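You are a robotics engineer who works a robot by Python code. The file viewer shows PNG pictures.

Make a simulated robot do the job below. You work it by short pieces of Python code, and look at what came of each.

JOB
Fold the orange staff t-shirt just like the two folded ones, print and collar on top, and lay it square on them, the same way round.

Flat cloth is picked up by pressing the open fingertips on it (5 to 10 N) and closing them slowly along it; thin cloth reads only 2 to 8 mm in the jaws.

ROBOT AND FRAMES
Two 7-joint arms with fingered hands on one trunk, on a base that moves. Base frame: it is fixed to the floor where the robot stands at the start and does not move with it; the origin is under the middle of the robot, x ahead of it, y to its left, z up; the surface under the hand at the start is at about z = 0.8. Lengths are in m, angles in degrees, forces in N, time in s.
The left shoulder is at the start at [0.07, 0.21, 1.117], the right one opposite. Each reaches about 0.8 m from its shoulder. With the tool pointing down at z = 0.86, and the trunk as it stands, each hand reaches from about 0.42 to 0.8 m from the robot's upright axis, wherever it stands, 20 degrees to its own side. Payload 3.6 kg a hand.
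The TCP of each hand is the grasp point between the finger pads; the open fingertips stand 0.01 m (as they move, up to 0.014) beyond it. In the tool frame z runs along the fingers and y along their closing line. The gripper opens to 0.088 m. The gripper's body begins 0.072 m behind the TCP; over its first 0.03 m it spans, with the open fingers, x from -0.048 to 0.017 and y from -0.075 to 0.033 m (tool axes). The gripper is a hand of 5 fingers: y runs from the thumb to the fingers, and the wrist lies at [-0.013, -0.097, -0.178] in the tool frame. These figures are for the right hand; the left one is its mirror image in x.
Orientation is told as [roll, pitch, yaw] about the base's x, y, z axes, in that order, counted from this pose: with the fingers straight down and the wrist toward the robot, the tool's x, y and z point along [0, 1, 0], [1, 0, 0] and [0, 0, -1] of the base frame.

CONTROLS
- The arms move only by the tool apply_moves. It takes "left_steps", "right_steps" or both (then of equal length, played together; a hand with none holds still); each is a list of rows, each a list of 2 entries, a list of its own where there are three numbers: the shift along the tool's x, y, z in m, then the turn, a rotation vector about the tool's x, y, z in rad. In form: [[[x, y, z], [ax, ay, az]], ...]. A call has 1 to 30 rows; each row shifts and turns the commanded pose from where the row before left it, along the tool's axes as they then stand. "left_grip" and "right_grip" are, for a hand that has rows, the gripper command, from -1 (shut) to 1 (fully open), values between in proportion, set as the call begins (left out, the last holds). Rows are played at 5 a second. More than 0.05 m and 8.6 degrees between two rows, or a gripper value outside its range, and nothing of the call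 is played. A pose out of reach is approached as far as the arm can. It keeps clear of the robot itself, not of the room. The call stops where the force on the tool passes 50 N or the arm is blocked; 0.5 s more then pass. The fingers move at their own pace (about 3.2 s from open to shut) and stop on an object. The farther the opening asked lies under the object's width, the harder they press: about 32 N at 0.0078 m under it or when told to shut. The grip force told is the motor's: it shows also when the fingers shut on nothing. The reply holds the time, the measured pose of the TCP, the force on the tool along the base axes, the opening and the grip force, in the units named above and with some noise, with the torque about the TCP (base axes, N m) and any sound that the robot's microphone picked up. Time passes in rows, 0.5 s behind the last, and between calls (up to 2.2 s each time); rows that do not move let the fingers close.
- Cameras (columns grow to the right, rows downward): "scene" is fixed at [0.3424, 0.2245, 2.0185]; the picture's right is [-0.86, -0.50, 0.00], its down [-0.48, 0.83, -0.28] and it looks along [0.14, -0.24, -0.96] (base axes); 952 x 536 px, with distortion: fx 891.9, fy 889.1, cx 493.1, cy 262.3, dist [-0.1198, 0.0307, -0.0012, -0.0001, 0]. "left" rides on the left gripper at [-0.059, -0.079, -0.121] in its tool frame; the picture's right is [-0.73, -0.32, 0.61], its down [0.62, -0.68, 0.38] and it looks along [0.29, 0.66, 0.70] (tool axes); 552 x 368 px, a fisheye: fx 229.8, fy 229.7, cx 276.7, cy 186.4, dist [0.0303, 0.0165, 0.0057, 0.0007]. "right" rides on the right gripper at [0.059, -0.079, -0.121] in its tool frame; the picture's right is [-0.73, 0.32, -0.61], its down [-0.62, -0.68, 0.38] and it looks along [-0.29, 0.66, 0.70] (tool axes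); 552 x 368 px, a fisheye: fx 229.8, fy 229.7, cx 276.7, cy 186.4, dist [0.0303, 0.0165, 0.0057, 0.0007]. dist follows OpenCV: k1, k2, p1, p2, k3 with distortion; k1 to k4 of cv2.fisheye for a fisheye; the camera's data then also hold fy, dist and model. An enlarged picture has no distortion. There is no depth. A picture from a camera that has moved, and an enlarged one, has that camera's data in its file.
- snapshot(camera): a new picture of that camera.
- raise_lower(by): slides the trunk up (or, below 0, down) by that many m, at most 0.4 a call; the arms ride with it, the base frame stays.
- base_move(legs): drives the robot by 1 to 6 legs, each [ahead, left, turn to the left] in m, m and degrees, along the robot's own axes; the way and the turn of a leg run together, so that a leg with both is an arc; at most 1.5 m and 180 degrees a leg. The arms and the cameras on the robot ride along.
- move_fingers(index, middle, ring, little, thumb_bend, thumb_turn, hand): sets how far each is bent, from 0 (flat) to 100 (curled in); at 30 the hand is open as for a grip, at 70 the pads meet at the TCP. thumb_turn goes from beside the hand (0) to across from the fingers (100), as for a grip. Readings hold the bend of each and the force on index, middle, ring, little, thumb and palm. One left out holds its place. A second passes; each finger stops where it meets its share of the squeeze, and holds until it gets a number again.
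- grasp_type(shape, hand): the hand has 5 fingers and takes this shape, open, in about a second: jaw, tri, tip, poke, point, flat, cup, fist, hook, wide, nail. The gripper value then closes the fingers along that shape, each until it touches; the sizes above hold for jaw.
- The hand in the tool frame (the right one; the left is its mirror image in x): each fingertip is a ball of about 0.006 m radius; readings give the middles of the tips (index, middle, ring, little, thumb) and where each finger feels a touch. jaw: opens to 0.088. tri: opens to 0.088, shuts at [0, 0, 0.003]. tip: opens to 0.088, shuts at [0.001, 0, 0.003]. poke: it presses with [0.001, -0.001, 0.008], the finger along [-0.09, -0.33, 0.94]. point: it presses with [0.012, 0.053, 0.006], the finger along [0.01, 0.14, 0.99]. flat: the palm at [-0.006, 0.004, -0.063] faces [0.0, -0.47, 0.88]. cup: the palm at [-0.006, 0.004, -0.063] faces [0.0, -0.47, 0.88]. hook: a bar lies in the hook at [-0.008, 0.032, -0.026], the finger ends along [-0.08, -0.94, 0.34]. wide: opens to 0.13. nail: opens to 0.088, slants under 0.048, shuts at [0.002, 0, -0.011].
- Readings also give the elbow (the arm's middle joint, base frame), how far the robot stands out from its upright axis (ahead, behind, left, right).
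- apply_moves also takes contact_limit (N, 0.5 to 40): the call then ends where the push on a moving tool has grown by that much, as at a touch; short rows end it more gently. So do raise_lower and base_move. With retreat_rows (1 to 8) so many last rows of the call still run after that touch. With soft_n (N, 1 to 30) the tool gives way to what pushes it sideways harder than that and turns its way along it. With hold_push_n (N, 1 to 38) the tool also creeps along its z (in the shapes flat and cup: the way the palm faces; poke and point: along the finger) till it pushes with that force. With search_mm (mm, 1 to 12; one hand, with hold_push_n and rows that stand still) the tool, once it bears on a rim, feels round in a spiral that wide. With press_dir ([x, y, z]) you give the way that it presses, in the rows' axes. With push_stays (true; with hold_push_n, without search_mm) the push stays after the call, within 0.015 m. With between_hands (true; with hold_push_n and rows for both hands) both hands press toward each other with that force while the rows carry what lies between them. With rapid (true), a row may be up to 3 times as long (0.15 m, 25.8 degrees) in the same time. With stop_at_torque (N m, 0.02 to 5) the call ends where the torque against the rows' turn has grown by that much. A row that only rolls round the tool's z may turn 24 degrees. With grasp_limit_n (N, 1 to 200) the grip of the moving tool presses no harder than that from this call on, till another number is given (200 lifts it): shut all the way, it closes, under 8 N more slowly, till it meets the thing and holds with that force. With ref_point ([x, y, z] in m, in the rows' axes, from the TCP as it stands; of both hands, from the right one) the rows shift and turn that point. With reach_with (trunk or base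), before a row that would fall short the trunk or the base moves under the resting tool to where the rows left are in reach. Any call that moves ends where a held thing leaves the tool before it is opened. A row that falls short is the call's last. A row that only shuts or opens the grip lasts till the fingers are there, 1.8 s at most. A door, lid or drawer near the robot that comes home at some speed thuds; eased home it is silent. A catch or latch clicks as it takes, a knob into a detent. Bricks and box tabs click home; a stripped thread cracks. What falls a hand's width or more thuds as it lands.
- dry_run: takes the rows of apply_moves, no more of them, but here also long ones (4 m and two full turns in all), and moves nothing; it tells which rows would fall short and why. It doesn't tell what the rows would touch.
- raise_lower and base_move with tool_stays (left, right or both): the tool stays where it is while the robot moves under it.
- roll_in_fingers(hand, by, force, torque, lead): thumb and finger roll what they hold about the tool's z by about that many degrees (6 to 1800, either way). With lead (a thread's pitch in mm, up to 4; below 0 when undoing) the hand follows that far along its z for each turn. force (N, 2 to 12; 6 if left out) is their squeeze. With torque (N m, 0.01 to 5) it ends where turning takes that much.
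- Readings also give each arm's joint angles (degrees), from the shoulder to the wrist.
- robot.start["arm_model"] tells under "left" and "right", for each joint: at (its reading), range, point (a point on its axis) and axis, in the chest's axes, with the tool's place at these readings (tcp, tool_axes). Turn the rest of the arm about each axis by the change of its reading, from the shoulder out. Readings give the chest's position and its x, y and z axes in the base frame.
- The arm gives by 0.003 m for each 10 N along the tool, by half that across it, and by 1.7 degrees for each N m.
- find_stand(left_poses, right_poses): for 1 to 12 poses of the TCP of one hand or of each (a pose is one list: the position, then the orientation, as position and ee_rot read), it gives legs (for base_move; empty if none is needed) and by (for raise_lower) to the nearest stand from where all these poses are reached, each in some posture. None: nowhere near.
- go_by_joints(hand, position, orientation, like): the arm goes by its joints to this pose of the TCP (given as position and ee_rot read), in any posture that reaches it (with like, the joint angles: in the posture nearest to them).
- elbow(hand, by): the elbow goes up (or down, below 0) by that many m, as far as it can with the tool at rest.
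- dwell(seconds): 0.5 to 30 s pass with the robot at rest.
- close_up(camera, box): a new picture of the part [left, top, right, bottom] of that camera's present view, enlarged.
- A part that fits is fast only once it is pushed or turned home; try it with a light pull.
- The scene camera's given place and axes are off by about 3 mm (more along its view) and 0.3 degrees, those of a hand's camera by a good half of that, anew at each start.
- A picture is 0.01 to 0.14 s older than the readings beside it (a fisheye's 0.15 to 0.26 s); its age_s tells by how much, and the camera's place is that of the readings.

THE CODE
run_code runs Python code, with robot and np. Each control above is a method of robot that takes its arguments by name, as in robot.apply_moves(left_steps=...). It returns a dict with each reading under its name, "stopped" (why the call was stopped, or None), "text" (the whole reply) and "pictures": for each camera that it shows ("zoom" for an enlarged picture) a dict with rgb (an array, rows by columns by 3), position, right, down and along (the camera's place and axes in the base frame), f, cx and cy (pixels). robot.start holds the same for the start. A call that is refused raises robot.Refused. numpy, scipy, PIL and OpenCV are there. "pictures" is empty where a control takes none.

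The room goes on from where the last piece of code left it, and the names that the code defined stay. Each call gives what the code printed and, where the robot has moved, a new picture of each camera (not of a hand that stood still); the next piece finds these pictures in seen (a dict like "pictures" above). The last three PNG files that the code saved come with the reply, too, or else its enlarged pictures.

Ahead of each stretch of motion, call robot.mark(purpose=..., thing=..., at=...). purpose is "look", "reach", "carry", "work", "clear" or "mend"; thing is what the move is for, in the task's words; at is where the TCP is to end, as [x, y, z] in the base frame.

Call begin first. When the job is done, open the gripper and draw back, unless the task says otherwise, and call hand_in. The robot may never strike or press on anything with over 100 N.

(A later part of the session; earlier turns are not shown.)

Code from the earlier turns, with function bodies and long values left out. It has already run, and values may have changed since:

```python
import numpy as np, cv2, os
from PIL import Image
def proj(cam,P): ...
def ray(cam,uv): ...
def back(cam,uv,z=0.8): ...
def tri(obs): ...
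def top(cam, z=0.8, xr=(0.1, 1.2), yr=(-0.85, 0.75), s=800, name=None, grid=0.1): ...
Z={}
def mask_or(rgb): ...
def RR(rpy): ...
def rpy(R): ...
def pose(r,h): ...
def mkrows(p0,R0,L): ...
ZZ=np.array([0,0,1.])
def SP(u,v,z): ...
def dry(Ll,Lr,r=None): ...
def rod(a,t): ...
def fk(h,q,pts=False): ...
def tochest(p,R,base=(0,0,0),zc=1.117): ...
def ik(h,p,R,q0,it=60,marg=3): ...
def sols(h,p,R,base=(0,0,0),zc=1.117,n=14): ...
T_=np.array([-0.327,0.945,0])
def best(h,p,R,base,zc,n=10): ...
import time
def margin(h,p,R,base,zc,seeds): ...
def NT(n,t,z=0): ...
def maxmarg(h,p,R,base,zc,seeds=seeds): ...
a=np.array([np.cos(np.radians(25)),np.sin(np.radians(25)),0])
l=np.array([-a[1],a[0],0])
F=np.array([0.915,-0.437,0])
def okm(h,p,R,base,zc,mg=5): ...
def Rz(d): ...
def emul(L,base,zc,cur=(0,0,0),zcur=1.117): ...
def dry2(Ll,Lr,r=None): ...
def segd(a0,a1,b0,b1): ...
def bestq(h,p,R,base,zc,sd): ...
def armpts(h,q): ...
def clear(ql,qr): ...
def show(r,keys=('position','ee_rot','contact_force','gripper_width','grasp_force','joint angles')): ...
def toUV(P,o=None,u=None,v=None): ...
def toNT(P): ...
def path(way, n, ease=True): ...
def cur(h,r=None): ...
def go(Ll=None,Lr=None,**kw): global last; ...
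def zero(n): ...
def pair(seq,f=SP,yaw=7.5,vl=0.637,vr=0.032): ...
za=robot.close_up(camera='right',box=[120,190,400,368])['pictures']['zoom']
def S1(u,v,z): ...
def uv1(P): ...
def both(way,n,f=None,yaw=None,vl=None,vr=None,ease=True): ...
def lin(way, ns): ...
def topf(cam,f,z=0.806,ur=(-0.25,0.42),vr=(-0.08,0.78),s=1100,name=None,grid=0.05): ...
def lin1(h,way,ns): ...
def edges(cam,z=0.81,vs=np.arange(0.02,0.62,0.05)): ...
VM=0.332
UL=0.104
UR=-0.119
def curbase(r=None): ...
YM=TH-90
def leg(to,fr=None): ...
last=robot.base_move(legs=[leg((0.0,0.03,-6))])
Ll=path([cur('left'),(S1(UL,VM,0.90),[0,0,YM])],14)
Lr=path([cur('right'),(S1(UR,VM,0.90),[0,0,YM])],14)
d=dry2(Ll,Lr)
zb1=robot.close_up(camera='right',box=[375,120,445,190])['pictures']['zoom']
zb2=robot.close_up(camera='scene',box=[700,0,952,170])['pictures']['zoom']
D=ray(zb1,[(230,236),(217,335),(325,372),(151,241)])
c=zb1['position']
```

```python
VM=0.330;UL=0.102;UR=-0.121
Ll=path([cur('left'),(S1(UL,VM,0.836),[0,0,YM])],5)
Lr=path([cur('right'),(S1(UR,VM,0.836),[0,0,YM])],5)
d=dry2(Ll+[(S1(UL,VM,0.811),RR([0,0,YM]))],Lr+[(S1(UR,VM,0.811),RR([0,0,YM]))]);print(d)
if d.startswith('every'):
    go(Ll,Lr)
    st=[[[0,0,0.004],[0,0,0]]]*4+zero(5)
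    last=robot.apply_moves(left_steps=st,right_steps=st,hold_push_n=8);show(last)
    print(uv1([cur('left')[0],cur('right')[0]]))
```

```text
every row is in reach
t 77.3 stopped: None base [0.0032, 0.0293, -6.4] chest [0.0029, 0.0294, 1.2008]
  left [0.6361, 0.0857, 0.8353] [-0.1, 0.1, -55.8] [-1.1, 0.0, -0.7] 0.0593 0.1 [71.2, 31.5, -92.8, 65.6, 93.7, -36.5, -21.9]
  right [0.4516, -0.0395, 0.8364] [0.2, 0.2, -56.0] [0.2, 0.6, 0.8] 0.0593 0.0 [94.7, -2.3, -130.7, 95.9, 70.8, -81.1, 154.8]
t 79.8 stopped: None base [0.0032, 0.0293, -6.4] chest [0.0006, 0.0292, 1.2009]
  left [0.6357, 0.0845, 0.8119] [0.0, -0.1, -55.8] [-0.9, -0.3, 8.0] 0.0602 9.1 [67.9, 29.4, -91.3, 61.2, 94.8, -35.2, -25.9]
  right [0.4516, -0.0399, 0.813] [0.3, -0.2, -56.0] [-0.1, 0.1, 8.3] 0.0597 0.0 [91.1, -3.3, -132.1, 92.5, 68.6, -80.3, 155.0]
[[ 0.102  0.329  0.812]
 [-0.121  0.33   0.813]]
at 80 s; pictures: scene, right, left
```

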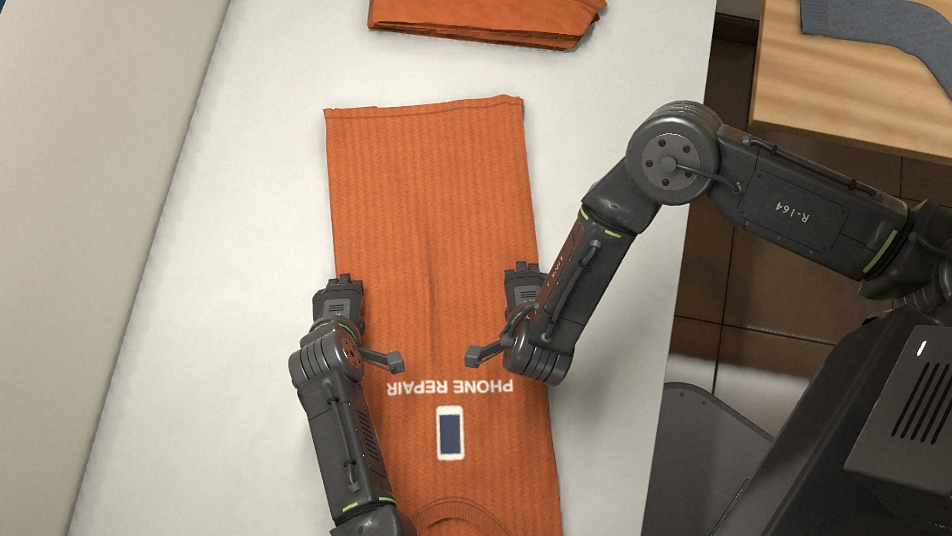

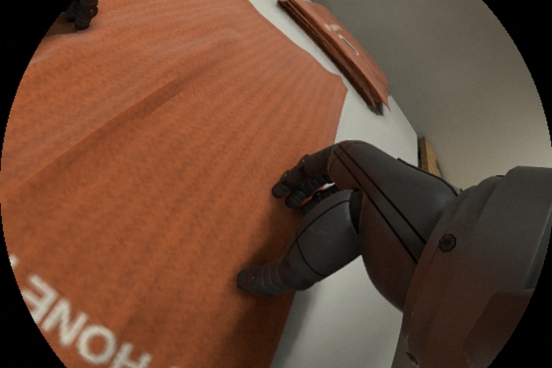

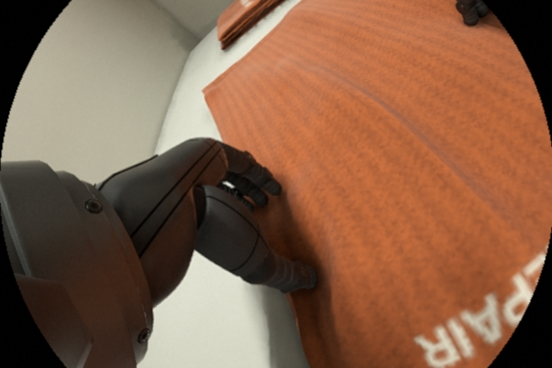

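```python
last=robot.apply_moves(left_steps=zero(12),right_steps=zero(12),hold_push_n=8,left_grip=-1,right_grip=-1);show(last)
for h in ('left','right'): print(last[h+'_bend'],last[h+'_fingertips'])
z1=robot.close_up(camera='left',box=[200,140,380,320]);z2=robot.close_up(camera='right',box=[180,140,360,320])
```

```text
t 84.9 stopped: None base [0.0032, 0.0293, -6.4] chest [0.0006, 0.0292, 1.2009]
  left [0.6359, 0.0848, 0.8134] [0.0, -0.2, -55.8] [-0.1, 0.1, 7.2] 0.0032 32.1 [68.0, 29.6, -91.2, 61.4, 94.6, -35.2, -25.7]
  right [0.452, -0.0401, 0.8133] [0.4, 0.0, -55.9] [0.5, -0.5, 10.0] 0.0074 31.4 [91.1, -3.1, -132.0, 92.6, 68.4, -80.2, 154.9]
[64.0, 70.0, 71.0, 71.0, 67.0, 100.0] [[-0.0048, 0.0112, 0.0034], [0.0111, 0.0072, 0.0026], [0.0233, 0.0005, -0.0003], [0.036, 0.003, -0.0103], [-0.0029, -0.0026, -0.0012]]
[65.0, 68.0, 69.0, 71.0, 66.0, 100.0] [[0.0061, 0.0102, 0.0043], [-0.0098, 0.009, 0.0036], [-0.0245, 0.0068, 0.001], [-0.0354, 0.0052, -0.0094], [0.0018, -0.0039, -0.0014]]
at 85 s; pictures: scene, right, left, 105_zoom.png, 106_zoom.png
```

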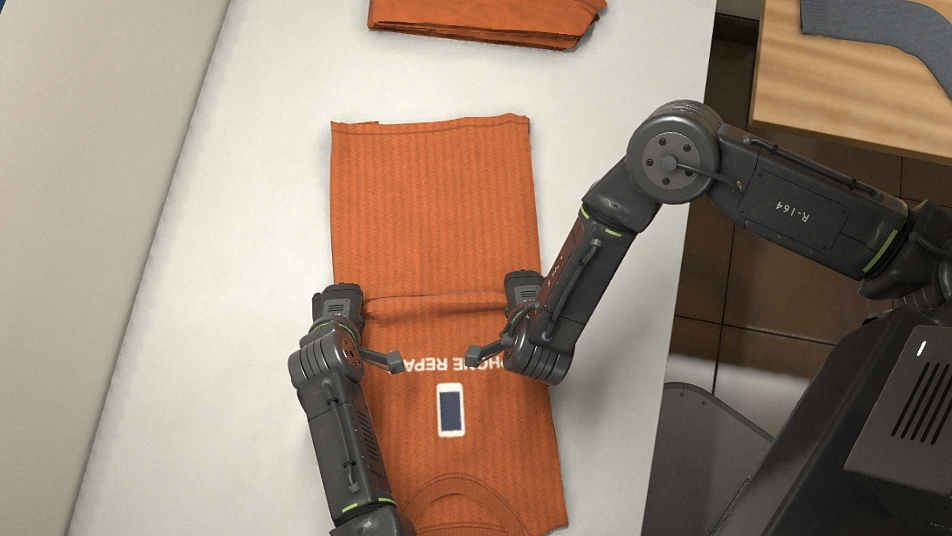

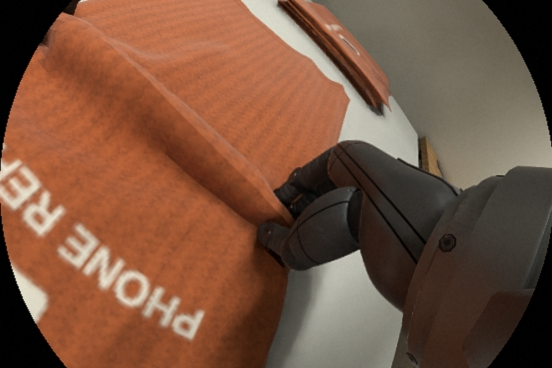

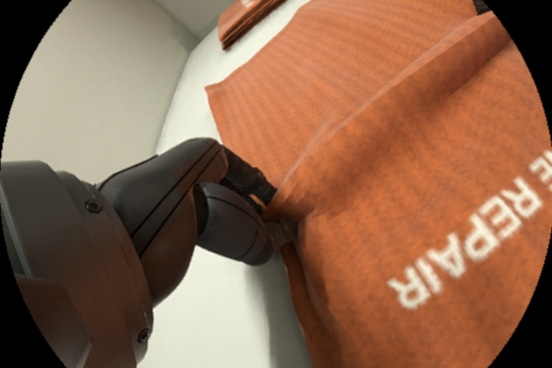

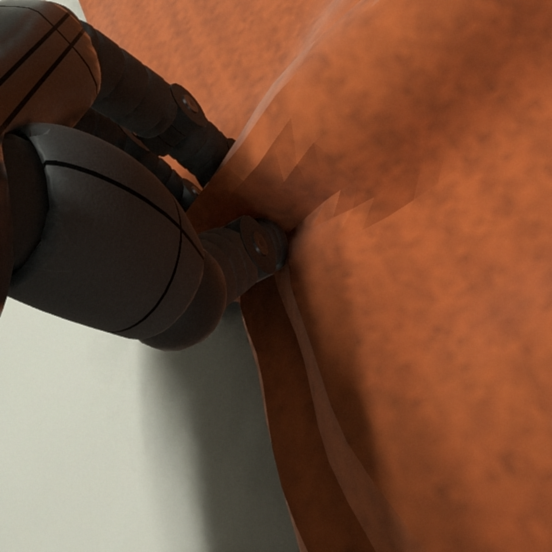

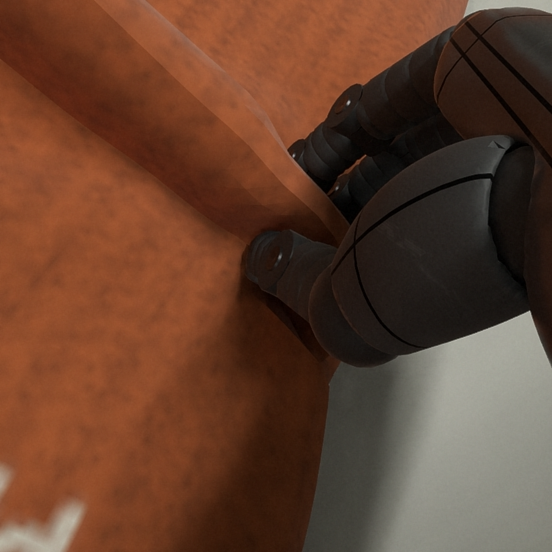

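```python
pL,eL=cur('left');pR,eR=cur('right');HS=np.linalg.norm((pL-pR)[:2])/2;print(HS)
sX=[[94,-8,-136,93,71,-75,153],[100,20,-120,100,60,-60,120]];sO=[[80,35,-116,74,97,-21,-8],[110,80,-110,120,80,-40,10]]
res=[];t0=time.time()
for t in (-0.36,-0.41):
 for n in (0.0,0.04,0.08):
  for hd in (-12,-5,2,9):
   for zc in (1.14,1.2):
    b=NT(n,t);b=(b[0],b[1],hd);row=[]
    for d_,z,ps in ((0.355,1.2,(-20,0,15)),(0.19,1.03,(-20,0)),(0.0,0.865,(-20,-10,0))):
        c=F-d_*a+z*ZZ
        ml=[bestq('left',c+HS*l,RR([0,p_,25]),b,zc,sX[:1])[1] for p_ in ps]
        mr=[bestq('right',c-HS*l,RR([0,p_,25]),b,zc,sO)[1] for p_ in ps]
        row.append((ml,mr))
    sc_=min(min(max(x),max(y)) for x,y in row)
    res.append((sc_,n,t,hd,zc,row))
res.sort(key=lambda r:-r[0])
for r in res[:14]: print(r)
print(time.time()-t0)
```

```text
0.11115217046913659
(9, 0.08, -0.41, 2, 1.2, [([0, 6, 9], [16, 3, 0]), ([3, 12], [20, 20]), ([12, 16, 16], [20, -1, -1])])
(6, 0.08, -0.41, 9, 1.2, [([-1, 3, 6], [16, 20, -1]), ([0, 9], [20, 20]), ([9, 9, -1], [20, 20, -1])])
(3, 0.04, -0.41, 9, 1.14, [([0, 3, 3], [20, -1, -1]), ([3, 9], [20, 20]), ([9, -1, -1], [20, -1, -1])])
(0, 0.08, -0.41, -5, 1.14, [([-1, 0, 0], [20, 9, 3]), ([9, 16], [20, 20]), ([9, 16, 16], [20, -1, -1])])
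(0, 0.08, -0.41, 2, 1.14, [([-1, 0, 0], [20, 0, -1]), ([6, 12], [20, 20]), ([12, 16, 20], [20, 20, -1])])
(0, 0.08, -0.41, 9, 1.14, [([-1, 0, 0], [20, 16, -1]), ([3, 9], [20, 20]), ([9, 12, 9], [20, 20, 20])])
(-1, 0.0, -0.36, -12, 1.14, [([0, 3, 3], [20, 16, 3]), ([6, 12], [20, 20]), ([16, 20, -1], [-1, -1, -1])])
(-1, 0.0, -0.36, -12, 1.2, [([3, 9, 9], [20, 20, 12]), ([6, 12], [20, 20]), ([20, -1, -1], [-1, -1, -1])])
(-1, 0.0, -0.36, -5, 1.14, [([0, 3, 0], [20, 12, 3]), ([9, 12], [20, 20]), ([-1, -1, -1], [-1, -1, -1])])
(-1, 0.0, -0.36, -5, 1.2, [([0, 6, 6], [20, 20, 9]), ([6, 12], [20, 20]), ([-1, -1, -1], [-1, -1, -1])])
(-1, 0.0, -0.36, 2, 1.14, [([-1, 0, -1], [20, 9, 0]), ([3, 9], [20, 20]), ([-1, -1, -1], [-1, -1, -1])])
(-1, 0.0, -0.36, 2, 1.2, [([-1, 0, 3], [20, 12, 6]), ([3, 9], [20, 20]), ([-1, -1, -1], [-1, -1, -1])])
(-1, 0.0, -0.36, 9, 1.14, [([-1, -1, -1], [9, 0, -1]), ([0, 0], [20, 20]), ([-1, -1, -1], [-1, -1, -1])])
(-1, 0.0, -0.36, 9, 1.2, [([-1, -1, -1], [20, 3, 0]), ([0, 3], [20, 20]), ([-1, -1, -1], [-1, -1, -1])])
6.142940282821655
at 85 s; pictures: none, as the robot has not moved
```

```python
C0=(pL+pR)/2*[1,1,0];Y0=np.degrees(np.arctan2(*(pL-pR)[[1,0]]))-90;print(C0,Y0)
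def hp(c,z,yaw,pl,pr,hs=None,dyl=0,dyr=0):
    hs=hs or HS;ll=Rz(yaw)[:,1];c=np.array([c[0],c[1],z])
    return (c+hs*ll,np.array([0,pl,yaw+dyl])),(c-hs*ll,np.array([0,pr,yaw+dyr]))
def toR(L): return [(p,RR(e)) for p,e in L]
def plan(bD,pe=(-8,-20),pt=(5,-15),dyl=0):
    lay=[hp(F-0.355*a,1.21,25,pt[0],pt[1],dyl=dyl),hp(F-0.19*a,1.03,25,0,-15,dyl=dyl/2),hp(F-0.02*a,0.866,25,*pe),hp(F+0.005*a,0.872,25,pe[0]-3,pe[1]-3)]
    Ll=emul(toR([x[0] for x in lay]),bD,1.2,curbase(),1.2);Lr=emul(toR([x[1] for x in lay]),bD,1.2,curbase(),1.2)
    cT=(Ll[0][0]+Lr[0][0])/2;yT=25-bD[2]+curbase()[2]
    up=[hp(C0,0.9,Y0,2,3),hp(C0,1.05,Y0,3,6),hp(C0,1.19,Y0+5,0,4)]+[hp(C0+(cT-C0)*f,1.21,Y0+(yT-Y0)*f,pt[0]*f,pt[1]*f) for f in (0.33,0.66)]
    return toR([x[0] for x in up])+Ll,toR([x[1] for x in up])+Lr,cT,yT
for n,t,hd,pe in [(0.08,-0.41,2,(-8,-20)),(0.08,-0.41,5,(-8,-12)),(0.10,-0.41,4,(-5,-8)),(0.06,-0.41,4,(-15,-22))]:
    b=NT(n,t);bD=(b[0],b[1],hd)
    Ll,Lr,cT,yT=plan(bD,pe);print(n,t,hd,cT.round(3),dry2(Ll,Lr))
```

```text
[0.54395 0.02235 0.     ] -55.81669340662767
0.08 -0.41 2 [ 0.35 -0.25  1.21] every row is in reach
0.08 -0.41 5 [ 0.335 -0.268  1.21 ] every row is in reach
0.1 -0.41 4 [ 0.32  -0.265  1.21 ] every row is in reach
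0.06 -0.41 4 [ 0.36  -0.259  1.21 ] every row is in reach
at 86 s; pictures: scene
```

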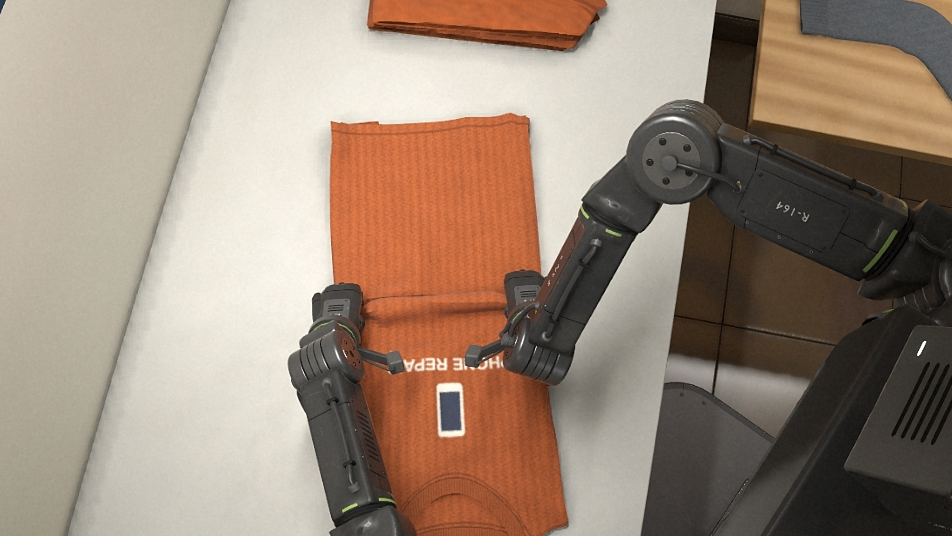

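```python
HS=HS+0.0015
robot.mark(purpose='work',thing='orange t-shirt, fold in half',at=hp(C0,1.2,Y0,0,0)[1][0].tolist())
w=hp(C0,0.95,Y0,2,4)
Ll=path([cur('left'),w[0]],10);Lr=path([cur('right'),w[1]],10)
go(Ll,Lr)
```

```text
t 88.8 stopped: None base [0.0032, 0.0293, -6.4] chest [0.0029, 0.0294, 1.2002]
  left [0.6372, 0.0856, 0.9467] [0.0, 1.8, -55.9] [-0.6, 0.2, -0.7] 0.0036 32.0 [82.2, 35.6, -90.2, 75.0, 92.4, -49.1, -13.1]
  right [0.451, -0.0399, 0.9468] [-0.2, 4.0, -55.6] [0.2, 1.2, -1.4] 0.0051 31.4 [115.7, 0.1, -128.9, 105.4, 88.5, -75.4, 148.3]
at 89 s; pictures: scene, right, left
```

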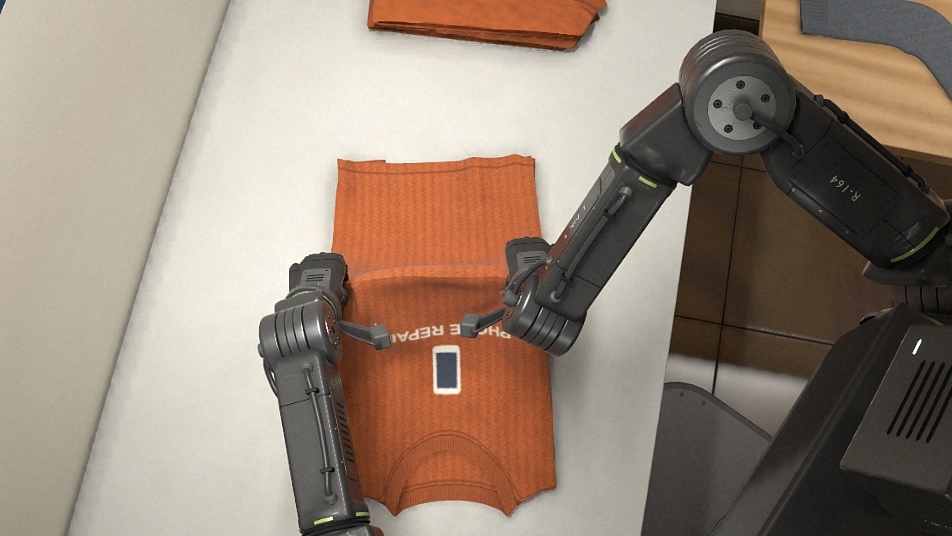

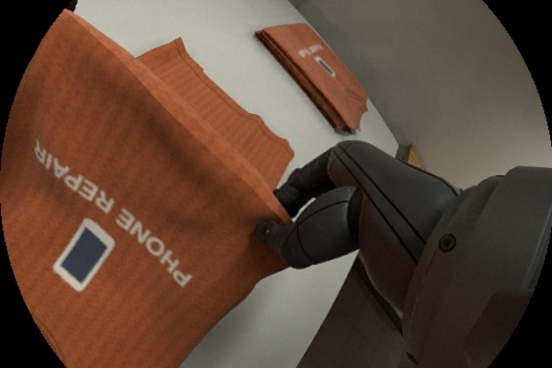

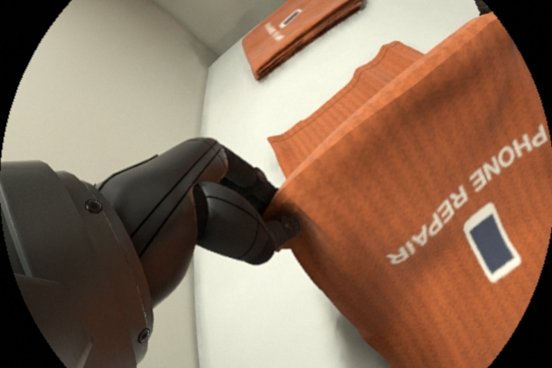

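```python
w1=hp(C0,1.08,Y0,3,6);w2=hp(C0+np.array([-0.01,-0.01,0]),1.20,Y0+5,0,4)
Ll=path([cur('left'),w1[0],w2[0]],16);Lr=path([cur('right'),w1[1],w2[1]],16)
d=dry2(Ll,Lr);print(d)
if d.startswith('every'): go(Ll,Lr)
```

```text
every row is in reach
t 94.9 stopped: None base [0.0032, 0.0293, -6.4] chest [0.0025, 0.0292, 1.2004]
  left [0.6207, 0.0817, 1.2004] [0.0, 0.5, -51.2] [-0.3, -0.6, -0.9] 0.0036 31.6 [106.7, 34.2, -83.4, 74.1, 100.9, -72.4, -2.6]
  right [0.4469, -0.0599, 1.1996] [-0.1, 4.3, -51.3] [-0.1, 0.7, -1.4] 0.0051 31.9 [151.8, 7.5, -126.1, 101.0, 119.2, -80.7, 113.5]
at 95 s; pictures: scene, right, left
```

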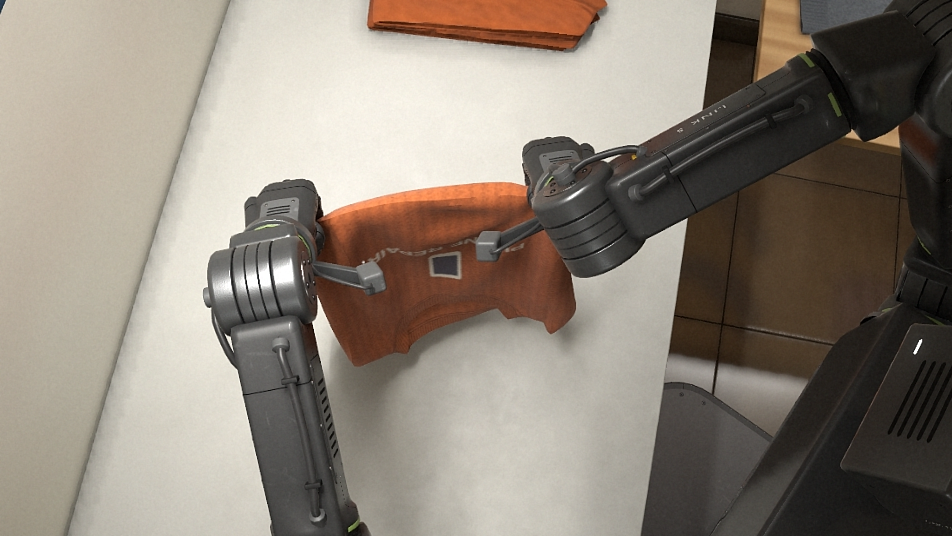

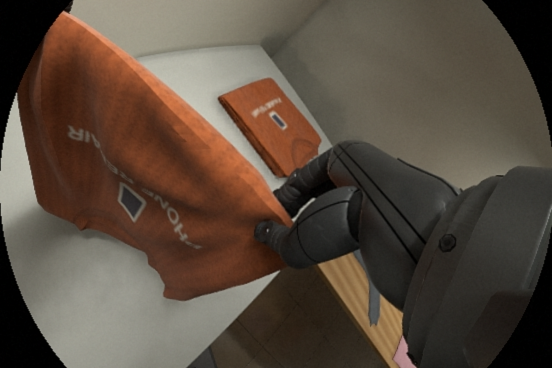

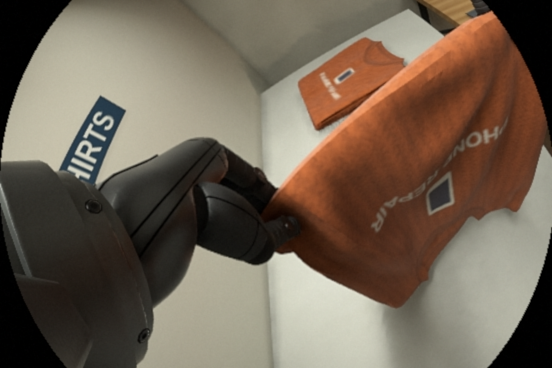

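```python
P4=dict(seen)
zr=robot.close_up(camera='right',box=[210,65,330,185])['pictures']['zoom']
zl=robot.close_up(camera='left',box=[290,25,410,145])['pictures']['zoom']
zq=robot.close_up(camera='right',box=[280,228,420,368])['pictures']['zoom']
for obs in ([(P4['scene'],(356,367)),(P4['right'],(38,202)),(P4['left'],(397,308))],[(P4['scene'],(550,334)),(P4['right'],(165,298)),(P4['left'],(517,211))]):
    print(tri(obs))
```

```text
(array([0.58383164, 0.14908471, 0.92519348]), [array([-0.3, -2.6]), array([0.2, 2.3]), array([-1.1,  1.2])])
(array([ 0.39275834, -0.01239154,  0.91134347]), [array([ 3. , -1.2]), array([-2.6, -1.4]), array([ 0.7, -0.1])])
at 96 s; pictures: 118_zoom.png, 119_zoom.png, 120_zoom.png
```

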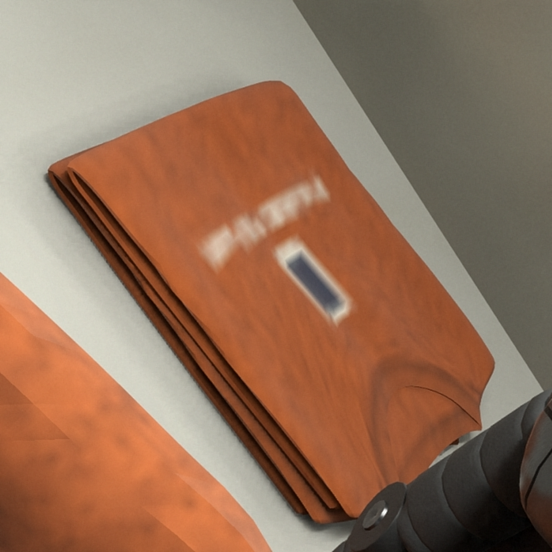

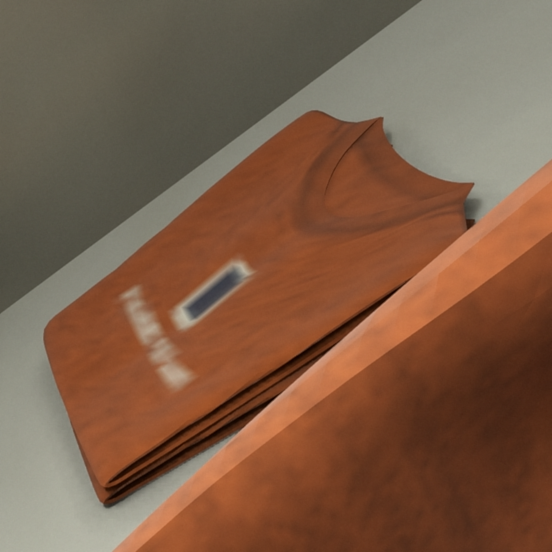

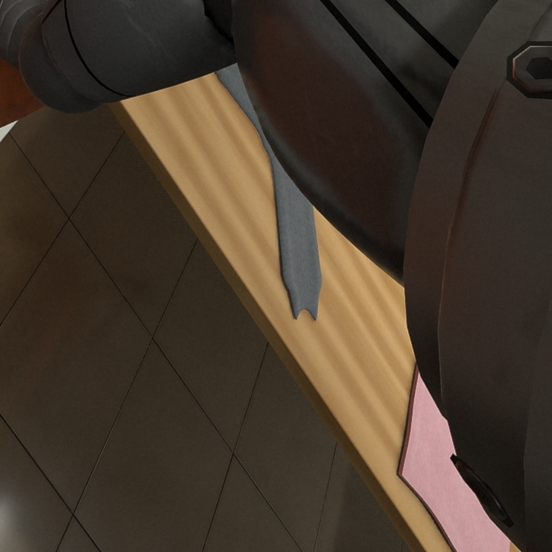

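```python
for z in (0.75,0.8,0.85): print(z,toNT(back(zq,[(122,102),(260,305),(425,545)],z)).tolist(),toNT(back(zb2,[(460,422),(900,487)],z)).tolist())
print('far L',tri([(zr,(70,168)),(zl,(105,487)),(Z['st1'],(112,222)),(Z['st4'],(60,459))]))
print('far R',tri([(zr,(283,83)),(zl,(44,330)),(Z['st4'],(190,245))]))
print('tip R',tri([(zr,(481,430)),(zl,(382,118)),(Z['st3'],(391,375)),(za,(463,516))]))
print('tip L',tri([(zl,(473,183)),(Z['st3'],(211,428)),(Z['st2'],(816,115))]))
print('sh R',tri([(zr,(494,364)),(zl,(313,111)),(Z['st3'],(456,291)),(za,(478,447))]))
print('phone',tri([(zr,(314,281)),(zl,(213,295)),(za,(365,287))]))
def SS(u,v,z): return F+u*a+v*l+z*ZZ
topf(zr,SS,z=0.84,ur=(-0.42,0.08),vr=(-0.22,0.22),name='a.png');topf(zl,SS,z=0.84,ur=(-0.42,0.08),vr=(-0.22,0.22),name='b.png')
```

```text
0.75 [[0.073, -0.59, 0.75], [-0.269, -0.589, 0.75], [-0.706, -0.59, 0.75]] [[-0.004, -0.573, 0.75], [-0.23, -0.581, 0.75]]
0.8 [[0.104, -0.549, 0.8], [-0.208, -0.548, 0.8], [-0.607, -0.549, 0.8]] [[0.012, -0.547, 0.8], [-0.205, -0.554, 0.8]]
0.85 [[0.136, -0.508, 0.85], [-0.147, -0.507, 0.85], [-0.508, -0.508, 0.85]] [[0.028, -0.52, 0.85], [-0.181, -0.527, 0.85]]
far L (array([ 0.85807773, -0.31400952,  0.83667875]), [array([-4.7, -5.2]), array([-3.5, -0.5]), array([27.2, -0.7]), array([-0.9,  2.9])])
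far R (array([ 0.96789456, -0.55586749,  0.84120974]), [array([-1.7, -1.2]), array([ 0.3, -2.5]), array([-0.6,  2.2])])
tip R (array([ 0.63408965, -0.66050505,  0.82239391]), [array([-1.7, -0.5]), array([-0.5,  1.5]), array([1.2, 2.5]), array([1.9, 1.2])])
tip L (array([ 0.56852714, -0.51791938,  0.83280734]), [array([-3.,  2.]), array([ 4.2, -6.4]), array([14.9, 10.7])])
sh R (array([ 0.69149406, -0.69894333,  0.83528778]), [array([-1.6,  0.7]), array([-0.8,  1.8]), array([ 0.1, -0.5]), array([2.7, 1.7])])
phone (array([ 0.77189783, -0.50879518,  0.8350925 ]), [array([-0.8,  1.6]), array([-1. , -0.4]), array([ 0.3, -0.2])])
at 96 s; pictures: a.png, b.png
```

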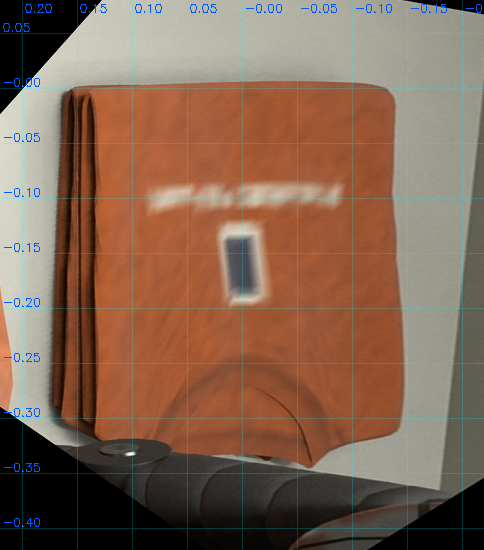

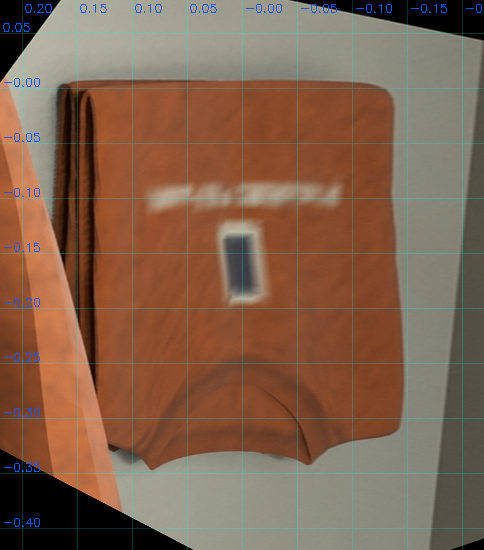

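```python
F2=SS(0,-0.004,0)
pL,eL=cur('left');pR,eR=cur('right');Cn=(pL+pR)/2*[1,1,0];Yn=np.degrees(np.arctan2(*(pL-pR)[[1,0]]))-90
def plan2(bD,d0,z0,pe=(-6,-12),pt=(5,-15)):
    lay=[hp(F2-d0*a,z0,25,pt[0],pt[1]),hp(F2-(d0-0.02)*a,1.15,25,pt[0],pt[1]),hp(F2-0.19*a,1.0,25,0,-15),hp(F2-0.02*a,0.862,25,*pe),hp(F2+0.005*a,0.868,25,pe[0]-3,pe[1]-3)]
    Ll=emul(toR([x[0] for x in lay]),bD,1.2,curbase(),1.2);Lr=emul(toR([x[1] for x in lay]),bD,1.2,curbase(),1.2)
    cT=(Ll[0][0]+Lr[0][0])/2;yT=25-bD[2]+curbase()[2]
    up=[hp(Cn+(cT-Cn)*f,1.2+(z0-1.2)*f,Yn+(yT-Yn)*f,pt[0]*f,4+(pt[1]-4)*f) for f in (0.25,0.5,0.75)]
    return toR([x[0] for x in up])+Ll,toR([x[1] for x in up])+Lr,cT,yT
for n,t,hd,d0 in [(0.09,-0.41,4,0.39),(0.075,-0.41,4,0.39),(0.075,-0.41,4,0.42),(0.075,-0.41,0,0.42)]:
    b=NT(n,t);bD=(b[0],b[1],hd)
    Ll,Lr,cT,yT=plan2(bD,d0,1.18);print(n,t,hd,d0,cT.round(3),dry2(Ll,Lr))
```

```text
0.09 -0.41 4 0.39 [ 0.297 -0.276  1.18 ] left hand would fall short: row 5, 6, 7, 8 (row 5: the arm would meet the robot's body; short by 0.029 m and 0.0 degrees; another posture of the arm reaches the last pose; with reach_with the robot looks for a place from which the rows are in reach) || right hand would fall short: row 3 (row 3: joint 1, 6 at its end (1 is at the shoulder); short by 0.01 m and 2.0 degrees; another posture of the arm reaches the last pose; with reach_with the robot looks for a place from which the rows are in reach)
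0.075 -0.41 4 0.39 [ 0.312 -0.274  1.18 ] left hand would fall short: row 5, 6, 7, 8 (row 5: the arm would meet the robot's body; short by 0.021 m and 0.0 degrees; another posture of the arm reaches the last pose; with reach_with the robot looks for a place from which the rows are in reach)
0.075 -0.41 4 0.42 [ 0.283 -0.281  1.18 ] left hand would fall short: row 4, 5, 6, 7, 8 (row 4: the arm would meet the robot's body; short by 0.009 m and 1.0 degrees; another posture of the arm reaches the last pose; with reach_with the robot looks for a place from which the rows are in reach) || right hand would fall short: row 3, 4, 5 (row 3: joint 1, 6 at its end (1 is at the shoulder); short by 0.034 m and 7.0 degrees; another posture of the arm reaches the last pose; with reach_with the robot looks for a place from which the rows are in reach)
0.075 -0.41 0 0.42 [ 0.304 -0.261  1.18 ] right hand would fall short: row 8 (row 8: the arm is stretched; short by 0.01 m and 1.0 degrees; the last pose is in reach with the trunk moved by -0.05 m; with reach_with the robot looks for a place from which the rows are in reach)
at 96 s; pictures: scene
```

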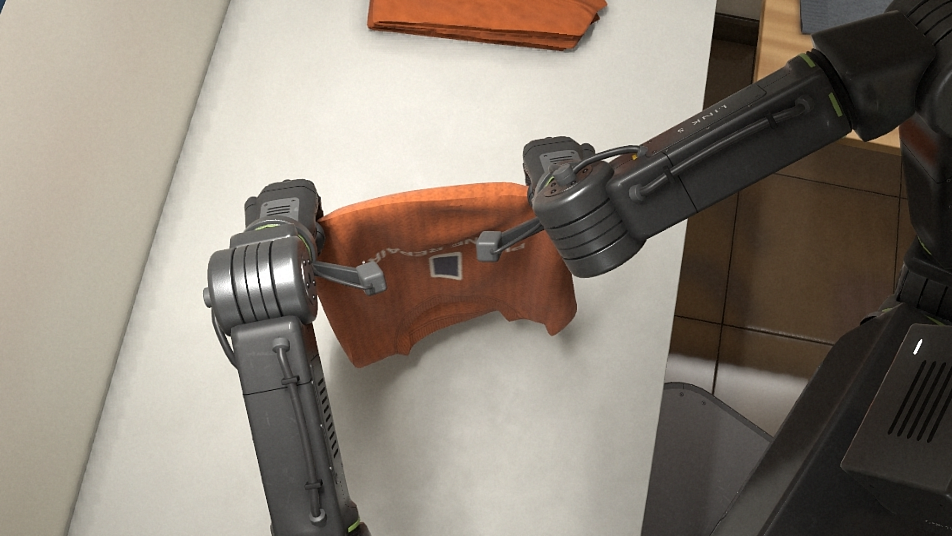

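```python
b=NT(0.075,-0.41);bD=(b[0],b[1],0.0)
_,_,cT,yT=plan2(bD,0.39,1.19)
Ll=[];Lr=[];n=22
for i in range(1,n+1):
    s=i/n;f=0.4*s+0.6*(1-np.cos(np.pi*s))/2
    w=hp(Cn+(cT-Cn)*f,1.2-0.01*f,Yn+(yT-Yn)*f,5*f,4-19*f);Ll.append((w[0][0],RR(w[0][1])));Lr.append((w[1][0],RR(w[1][1])))
d=dry2(Ll,Lr);print(cT,yT,d)
robot.mark(purpose='carry',thing='folded orange t-shirt, to the stack',at=hp(F2-0.39*a,1.19,25,0,0)[1][0].tolist())
if d.startswith('every'): go(Ll,Lr)
```

```text
[ 0.33221898 -0.25164764  1.19      ] 18.6 every row is in reach
t 101.9 stopped: None base [0.0032, 0.0293, -6.4] chest [0.0002, 0.0259, 1.2001]
  left [0.2968, -0.1471, 1.1885] [0.0, 4.7, 18.9] [-0.5, 0.6, -1.0] 0.0034 31.8 [155.2, -12.9, -103.6, 96.2, 126.4, -80.8, 119.1]
  right [0.3685, -0.3596, 1.1899] [0.1, -15.2, 18.8] [0.3, -0.5, -0.8] 0.0042 31.5 [146.7, 99.4, -111.8, 125.2, 98.9, -70.5, 6.0]
at 102 s; pictures: scene, right, left
```

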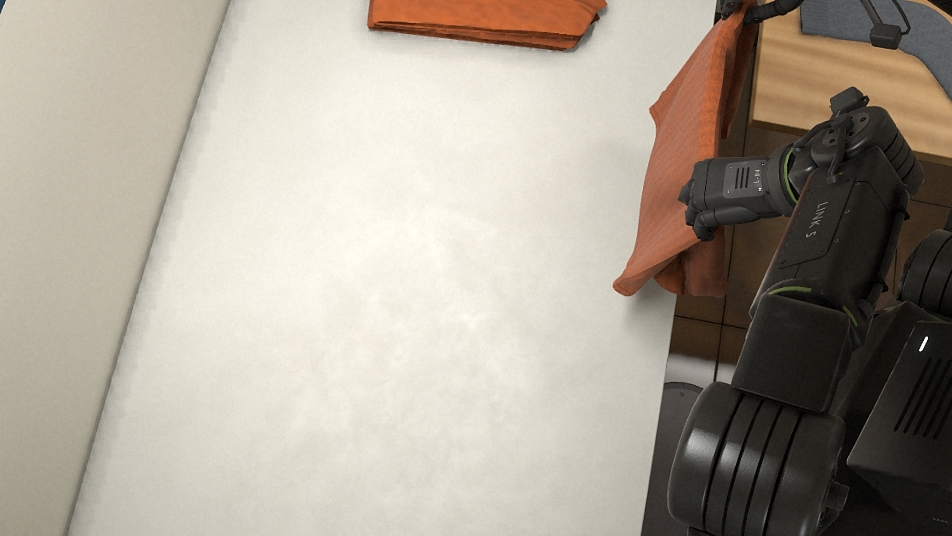

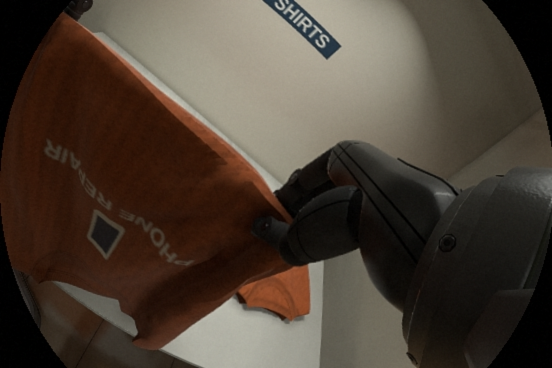

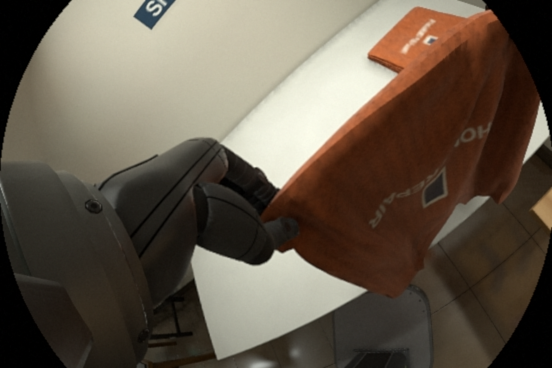

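```python
P5=dict(seen)
z1=robot.close_up(camera='scene',box=[590,190,780,320])['pictures']['zoom']
z2=robot.close_up(camera='scene',box=[610,0,800,190])['pictures']['zoom']
pL,eL=cur('left');pR,eR=cur('right');Cn=(pL+pR)/2*[1,1,0];Yn=np.degrees(np.arctan2(*(pL-pR)[[1,0]]))-90
def rel(P): 
    P=np.atleast_2d(P);return ((P-Cn)@Rz(Yn)).round(3).tolist()
for z in (0.88,0.9,0.92): print(z,rel(back(P5['scene'],[(615,287),(630,296),(651,108),(648,170),(725,296),(675,293)],z)))
p,e=tri([(P5['scene'],(725,296)),(P5['left'],(394,297))]);print(rel(p),e)
```

```text
0.88 [[0.064, 0.125, 0.88], [0.043, 0.133, 0.88], [0.056, -0.144, 0.88], [0.047, -0.049, 0.88], [-0.082, 0.108, 0.88], [-0.015, 0.117, 0.88]]
0.9 [[0.066, 0.131, 0.9], [0.045, 0.139, 0.9], [0.058, -0.133, 0.9], [0.049, -0.04, 0.9], [-0.078, 0.114, 0.9], [-0.012, 0.123, 0.9]]
0.92 [[0.068, 0.136, 0.92], [0.047, 0.144, 0.92], [0.06, -0.123, 0.92], [0.051, -0.032, 0.92], [-0.073, 0.12, 0.92], [-0.009, 0.129, 0.92]]
[[-0.076, 0.118, 0.913]] [array([0.6, 0.4]), array([-0.1, -0.5])]
at 103 s; pictures: 129_zoom.png, 130_zoom.png
```

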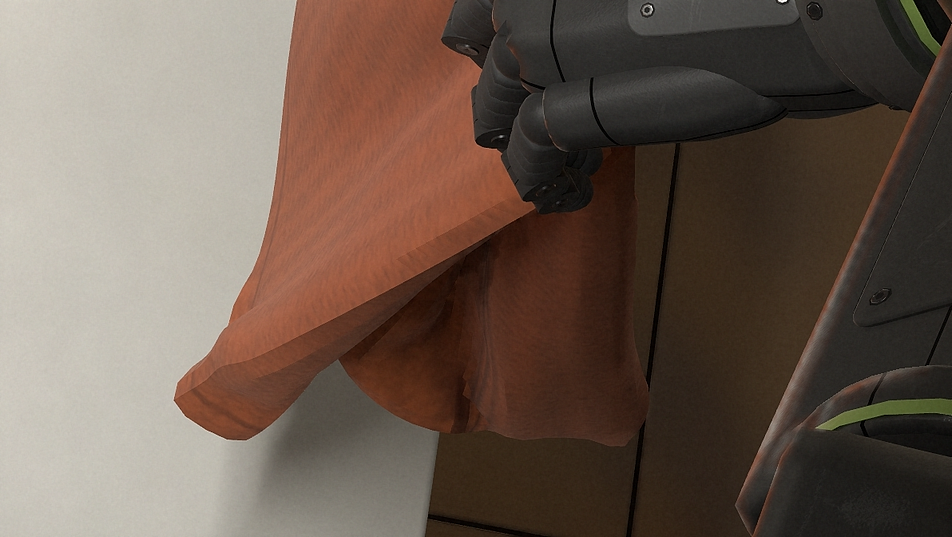

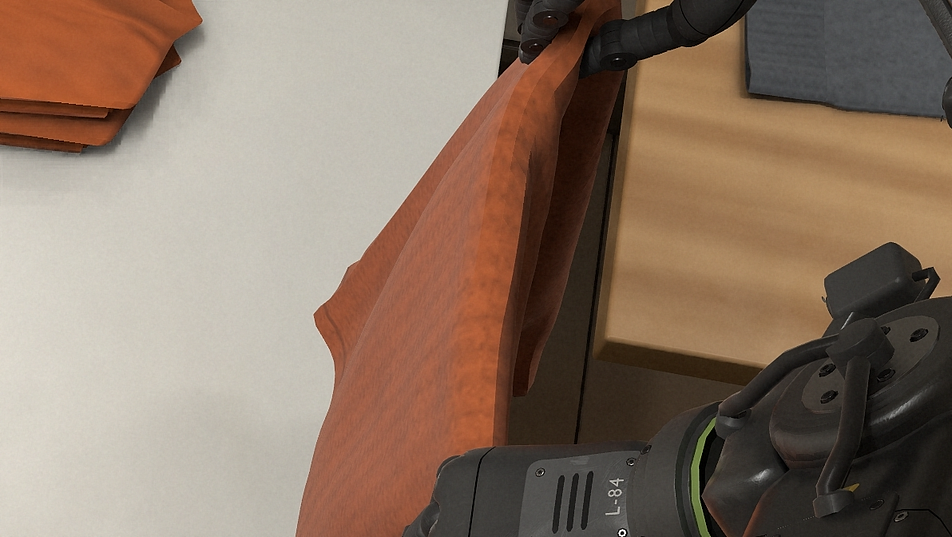

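```python
z1=robot.close_up(camera='left',box=[320,270,450,368])['pictures']['zoom']
import glob;print(sorted(glob.glob('pics/*'))[-70:-30])
def relb(P,b=None):
    b=b or curbase();return ((np.atleast_2d(P)-[b[0],b[1],0])@Rz(b[2])).round(3).tolist()
bB=(0.0748,-0.2426,26.7)
for z in (0.2,0.25,0.3,0.35):
    print(z,'plate',relb(back(P5['scene'],[(745,321),(746,441),(808,441)],z),bB),'base sides',relb(back(P5['scene'],[(700,276),(700,492)],z),bB),'| left cam',relb(back(P5['left'],[(357,354),(409,350)],z)))
```

```text
['pics/096_left.json', 'pics/096_left.png', 'pics/096_right.json', 'pics/096_right.png', 'pics/096_scene.json', 'pics/096_scene.png', 'pics/097_zoom.json', 'pics/097_zoom.png', 'pics/098_zoom.json', 'pics/098_zoom.png', 'pics/099_zoom.json', 'pics/099_zoom.png', 'pics/103_left.json', 'pics/103_left.png', 'pics/103_right.json', 'pics/103_right.png', 'pics/103_scene.json', 'pics/103_scene.png', 'pics/105_zoom.json', 'pics/105_zoom.png', 'pics/106_zoom.json', 'pics/106_zoom.png', 'pics/107_left.json', 'pics/107_left.png', 'pics/107_right.json', 'pics/107_right.png', 'pics/107_scene.json', 'pics/107_scene.png', 'pics/112_left.json', 'pics/112_left.png', 'pics/112_right.json', 'pics/112_right.png', 'pics/112_scene.json', 'pics/112_scene.png', 'pics/114_left.json', 'pics/114_left.png', 'pics/114_right.json', 'pics/114_right.png', 'pics/114_scene.json', 'pics/114_scene.png']
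0.2 plate [[-0.055, -0.137, 0.2], [-0.055, 0.115, 0.2], [-0.185, 0.109, 0.2]] base sides [[0.04, -0.23, 0.2], [0.038, 0.222, 0.2]] | left cam [[-0.085, 0.12, 0.2], [-0.07, -0.12, 0.2]]
0.25 plate [[-0.042, -0.125, 0.25], [-0.042, 0.12, 0.25], [-0.167, 0.114, 0.25]] base sides [[0.052, -0.215, 0.25], [0.05, 0.224, 0.25]] | left cam [[-0.069, 0.105, 0.25], [-0.054, -0.125, 0.25]]
0.3 plate [[-0.028, -0.113, 0.3], [-0.028, 0.125, 0.3], [-0.15, 0.119, 0.3]] base sides [[0.063, -0.201, 0.3], [0.061, 0.226, 0.3]] | left cam [[-0.053, 0.089, 0.3], [-0.039, -0.129, 0.3]]
0.35 plate [[-0.014, -0.101, 0.35], [-0.014, 0.13, 0.35], [-0.132, 0.124, 0.35]] base sides [[0.074, -0.186, 0.35], [0.072, 0.228, 0.35]] | left cam [[-0.037, 0.074, 0.35], [-0.023, -0.134, 0.35]]
at 103 s; pictures: 131_zoom.png
```

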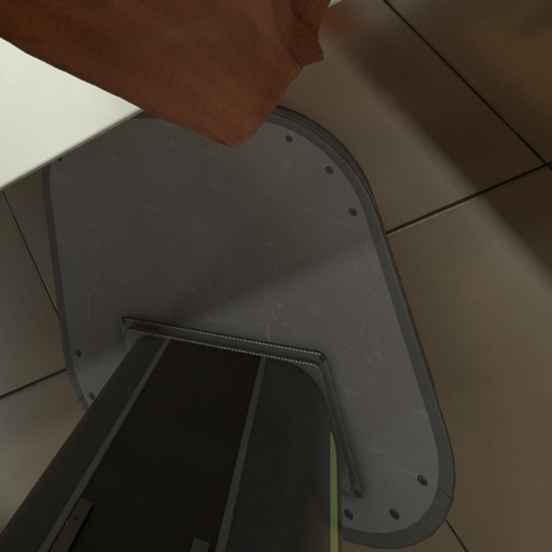

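```python
b=NT(0.075,-0.415);bD=(b[0],b[1],0.0);print(bD,leg(bD))
last=robot.base_move(legs=[leg(bD)]);show(last)
def toS(P):
    P=np.atleast_2d(P);return np.c_[(P-F2)@a,(P-F2)@l,P[:,2]].round(3)
print(toS([cur('left')[0],cur('right')[0]]))
```

```text
(np.float64(0.20657999999999999), np.float64(-0.3676499999999999), 0.0) [0.22533835975248495, -0.38517829907437656, 6.4]
t 106.1 stopped: None base [0.2005, -0.3749, -0.3] chest [0.204, -0.38, 1.2001]
  left [0.5169, -0.522, 1.1882] [0.1, 4.7, 24.7] [-1.5, -0.4, -0.2] 0.0032 31.7 [155.1, -12.9, -103.6, 96.1, 126.4, -80.8, 119.0]
  right [0.6095, -0.726, 1.189] [0.2, -15.2, 24.6] [0.5, -0.4, -0.2] 0.0042 32.1 [146.6, 99.3, -111.9, 125.2, 98.9, -70.4, 6.1]
[[-0.397  0.095  1.188]
 [-0.399 -0.129  1.189]]
at 106 s; pictures: scene, right, left
```

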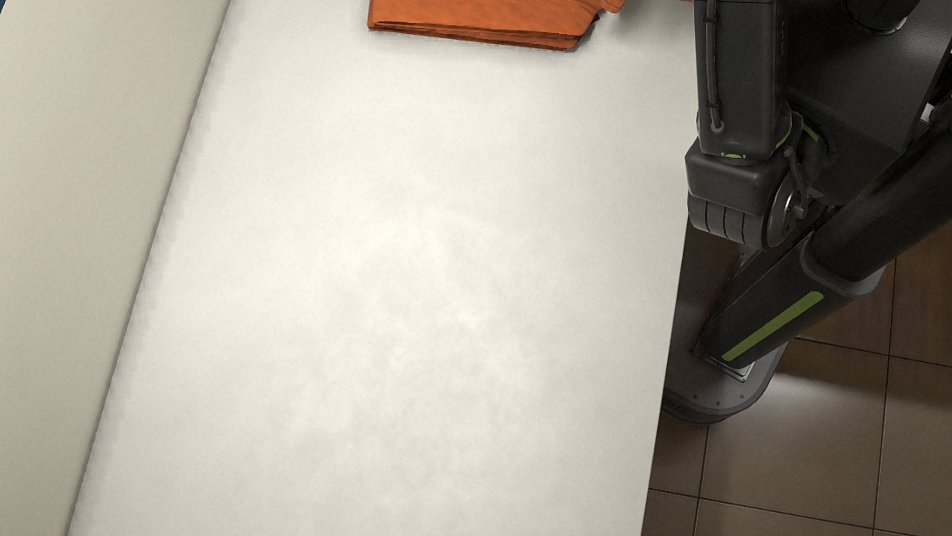

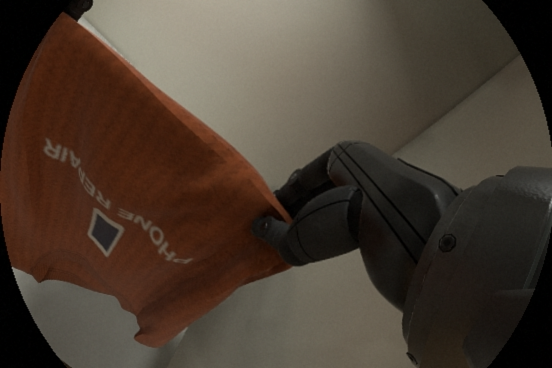

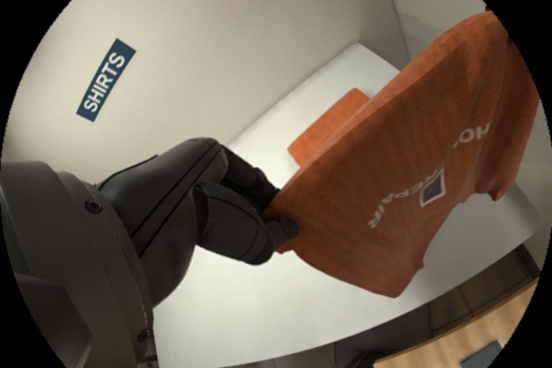

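```python
z1=robot.close_up(camera='left',box=[275,75,385,185])['pictures']['zoom']
z2=robot.close_up(camera='scene',box=[540,0,700,70])['pictures']['zoom']
topf(z1,SS,z=0.838,ur=(-0.25,0.08),vr=(-0.22,0.22),name='a.png');Image.fromarray(z2['rgb']).save('b.png')
def lay(way,n):
    ws=[hp(F2-d_*a,z,25,pl,pr) for d_,z,pl,pr in way]
    return path([cur('left')]+[w[0] for w in ws],n),path([cur('right')]+[w[1] for w in ws],n)
way=[(0.40,1.125,5,-15),(0.31,1.118,3,-15),(0.17,0.995,0,-15),(0.02,0.862,-6,-17),(-0.005,0.868,-8,-22)]
ws=[hp(F2-d_*a,z,25,pl,pr) for d_,z,pl,pr in way]
print(dry2(toR([w[0] for w in ws]),toR([w[1] for w in ws])))
```

```text
every row is in reach
at 108 s; pictures: scene, a.png, b.png
```

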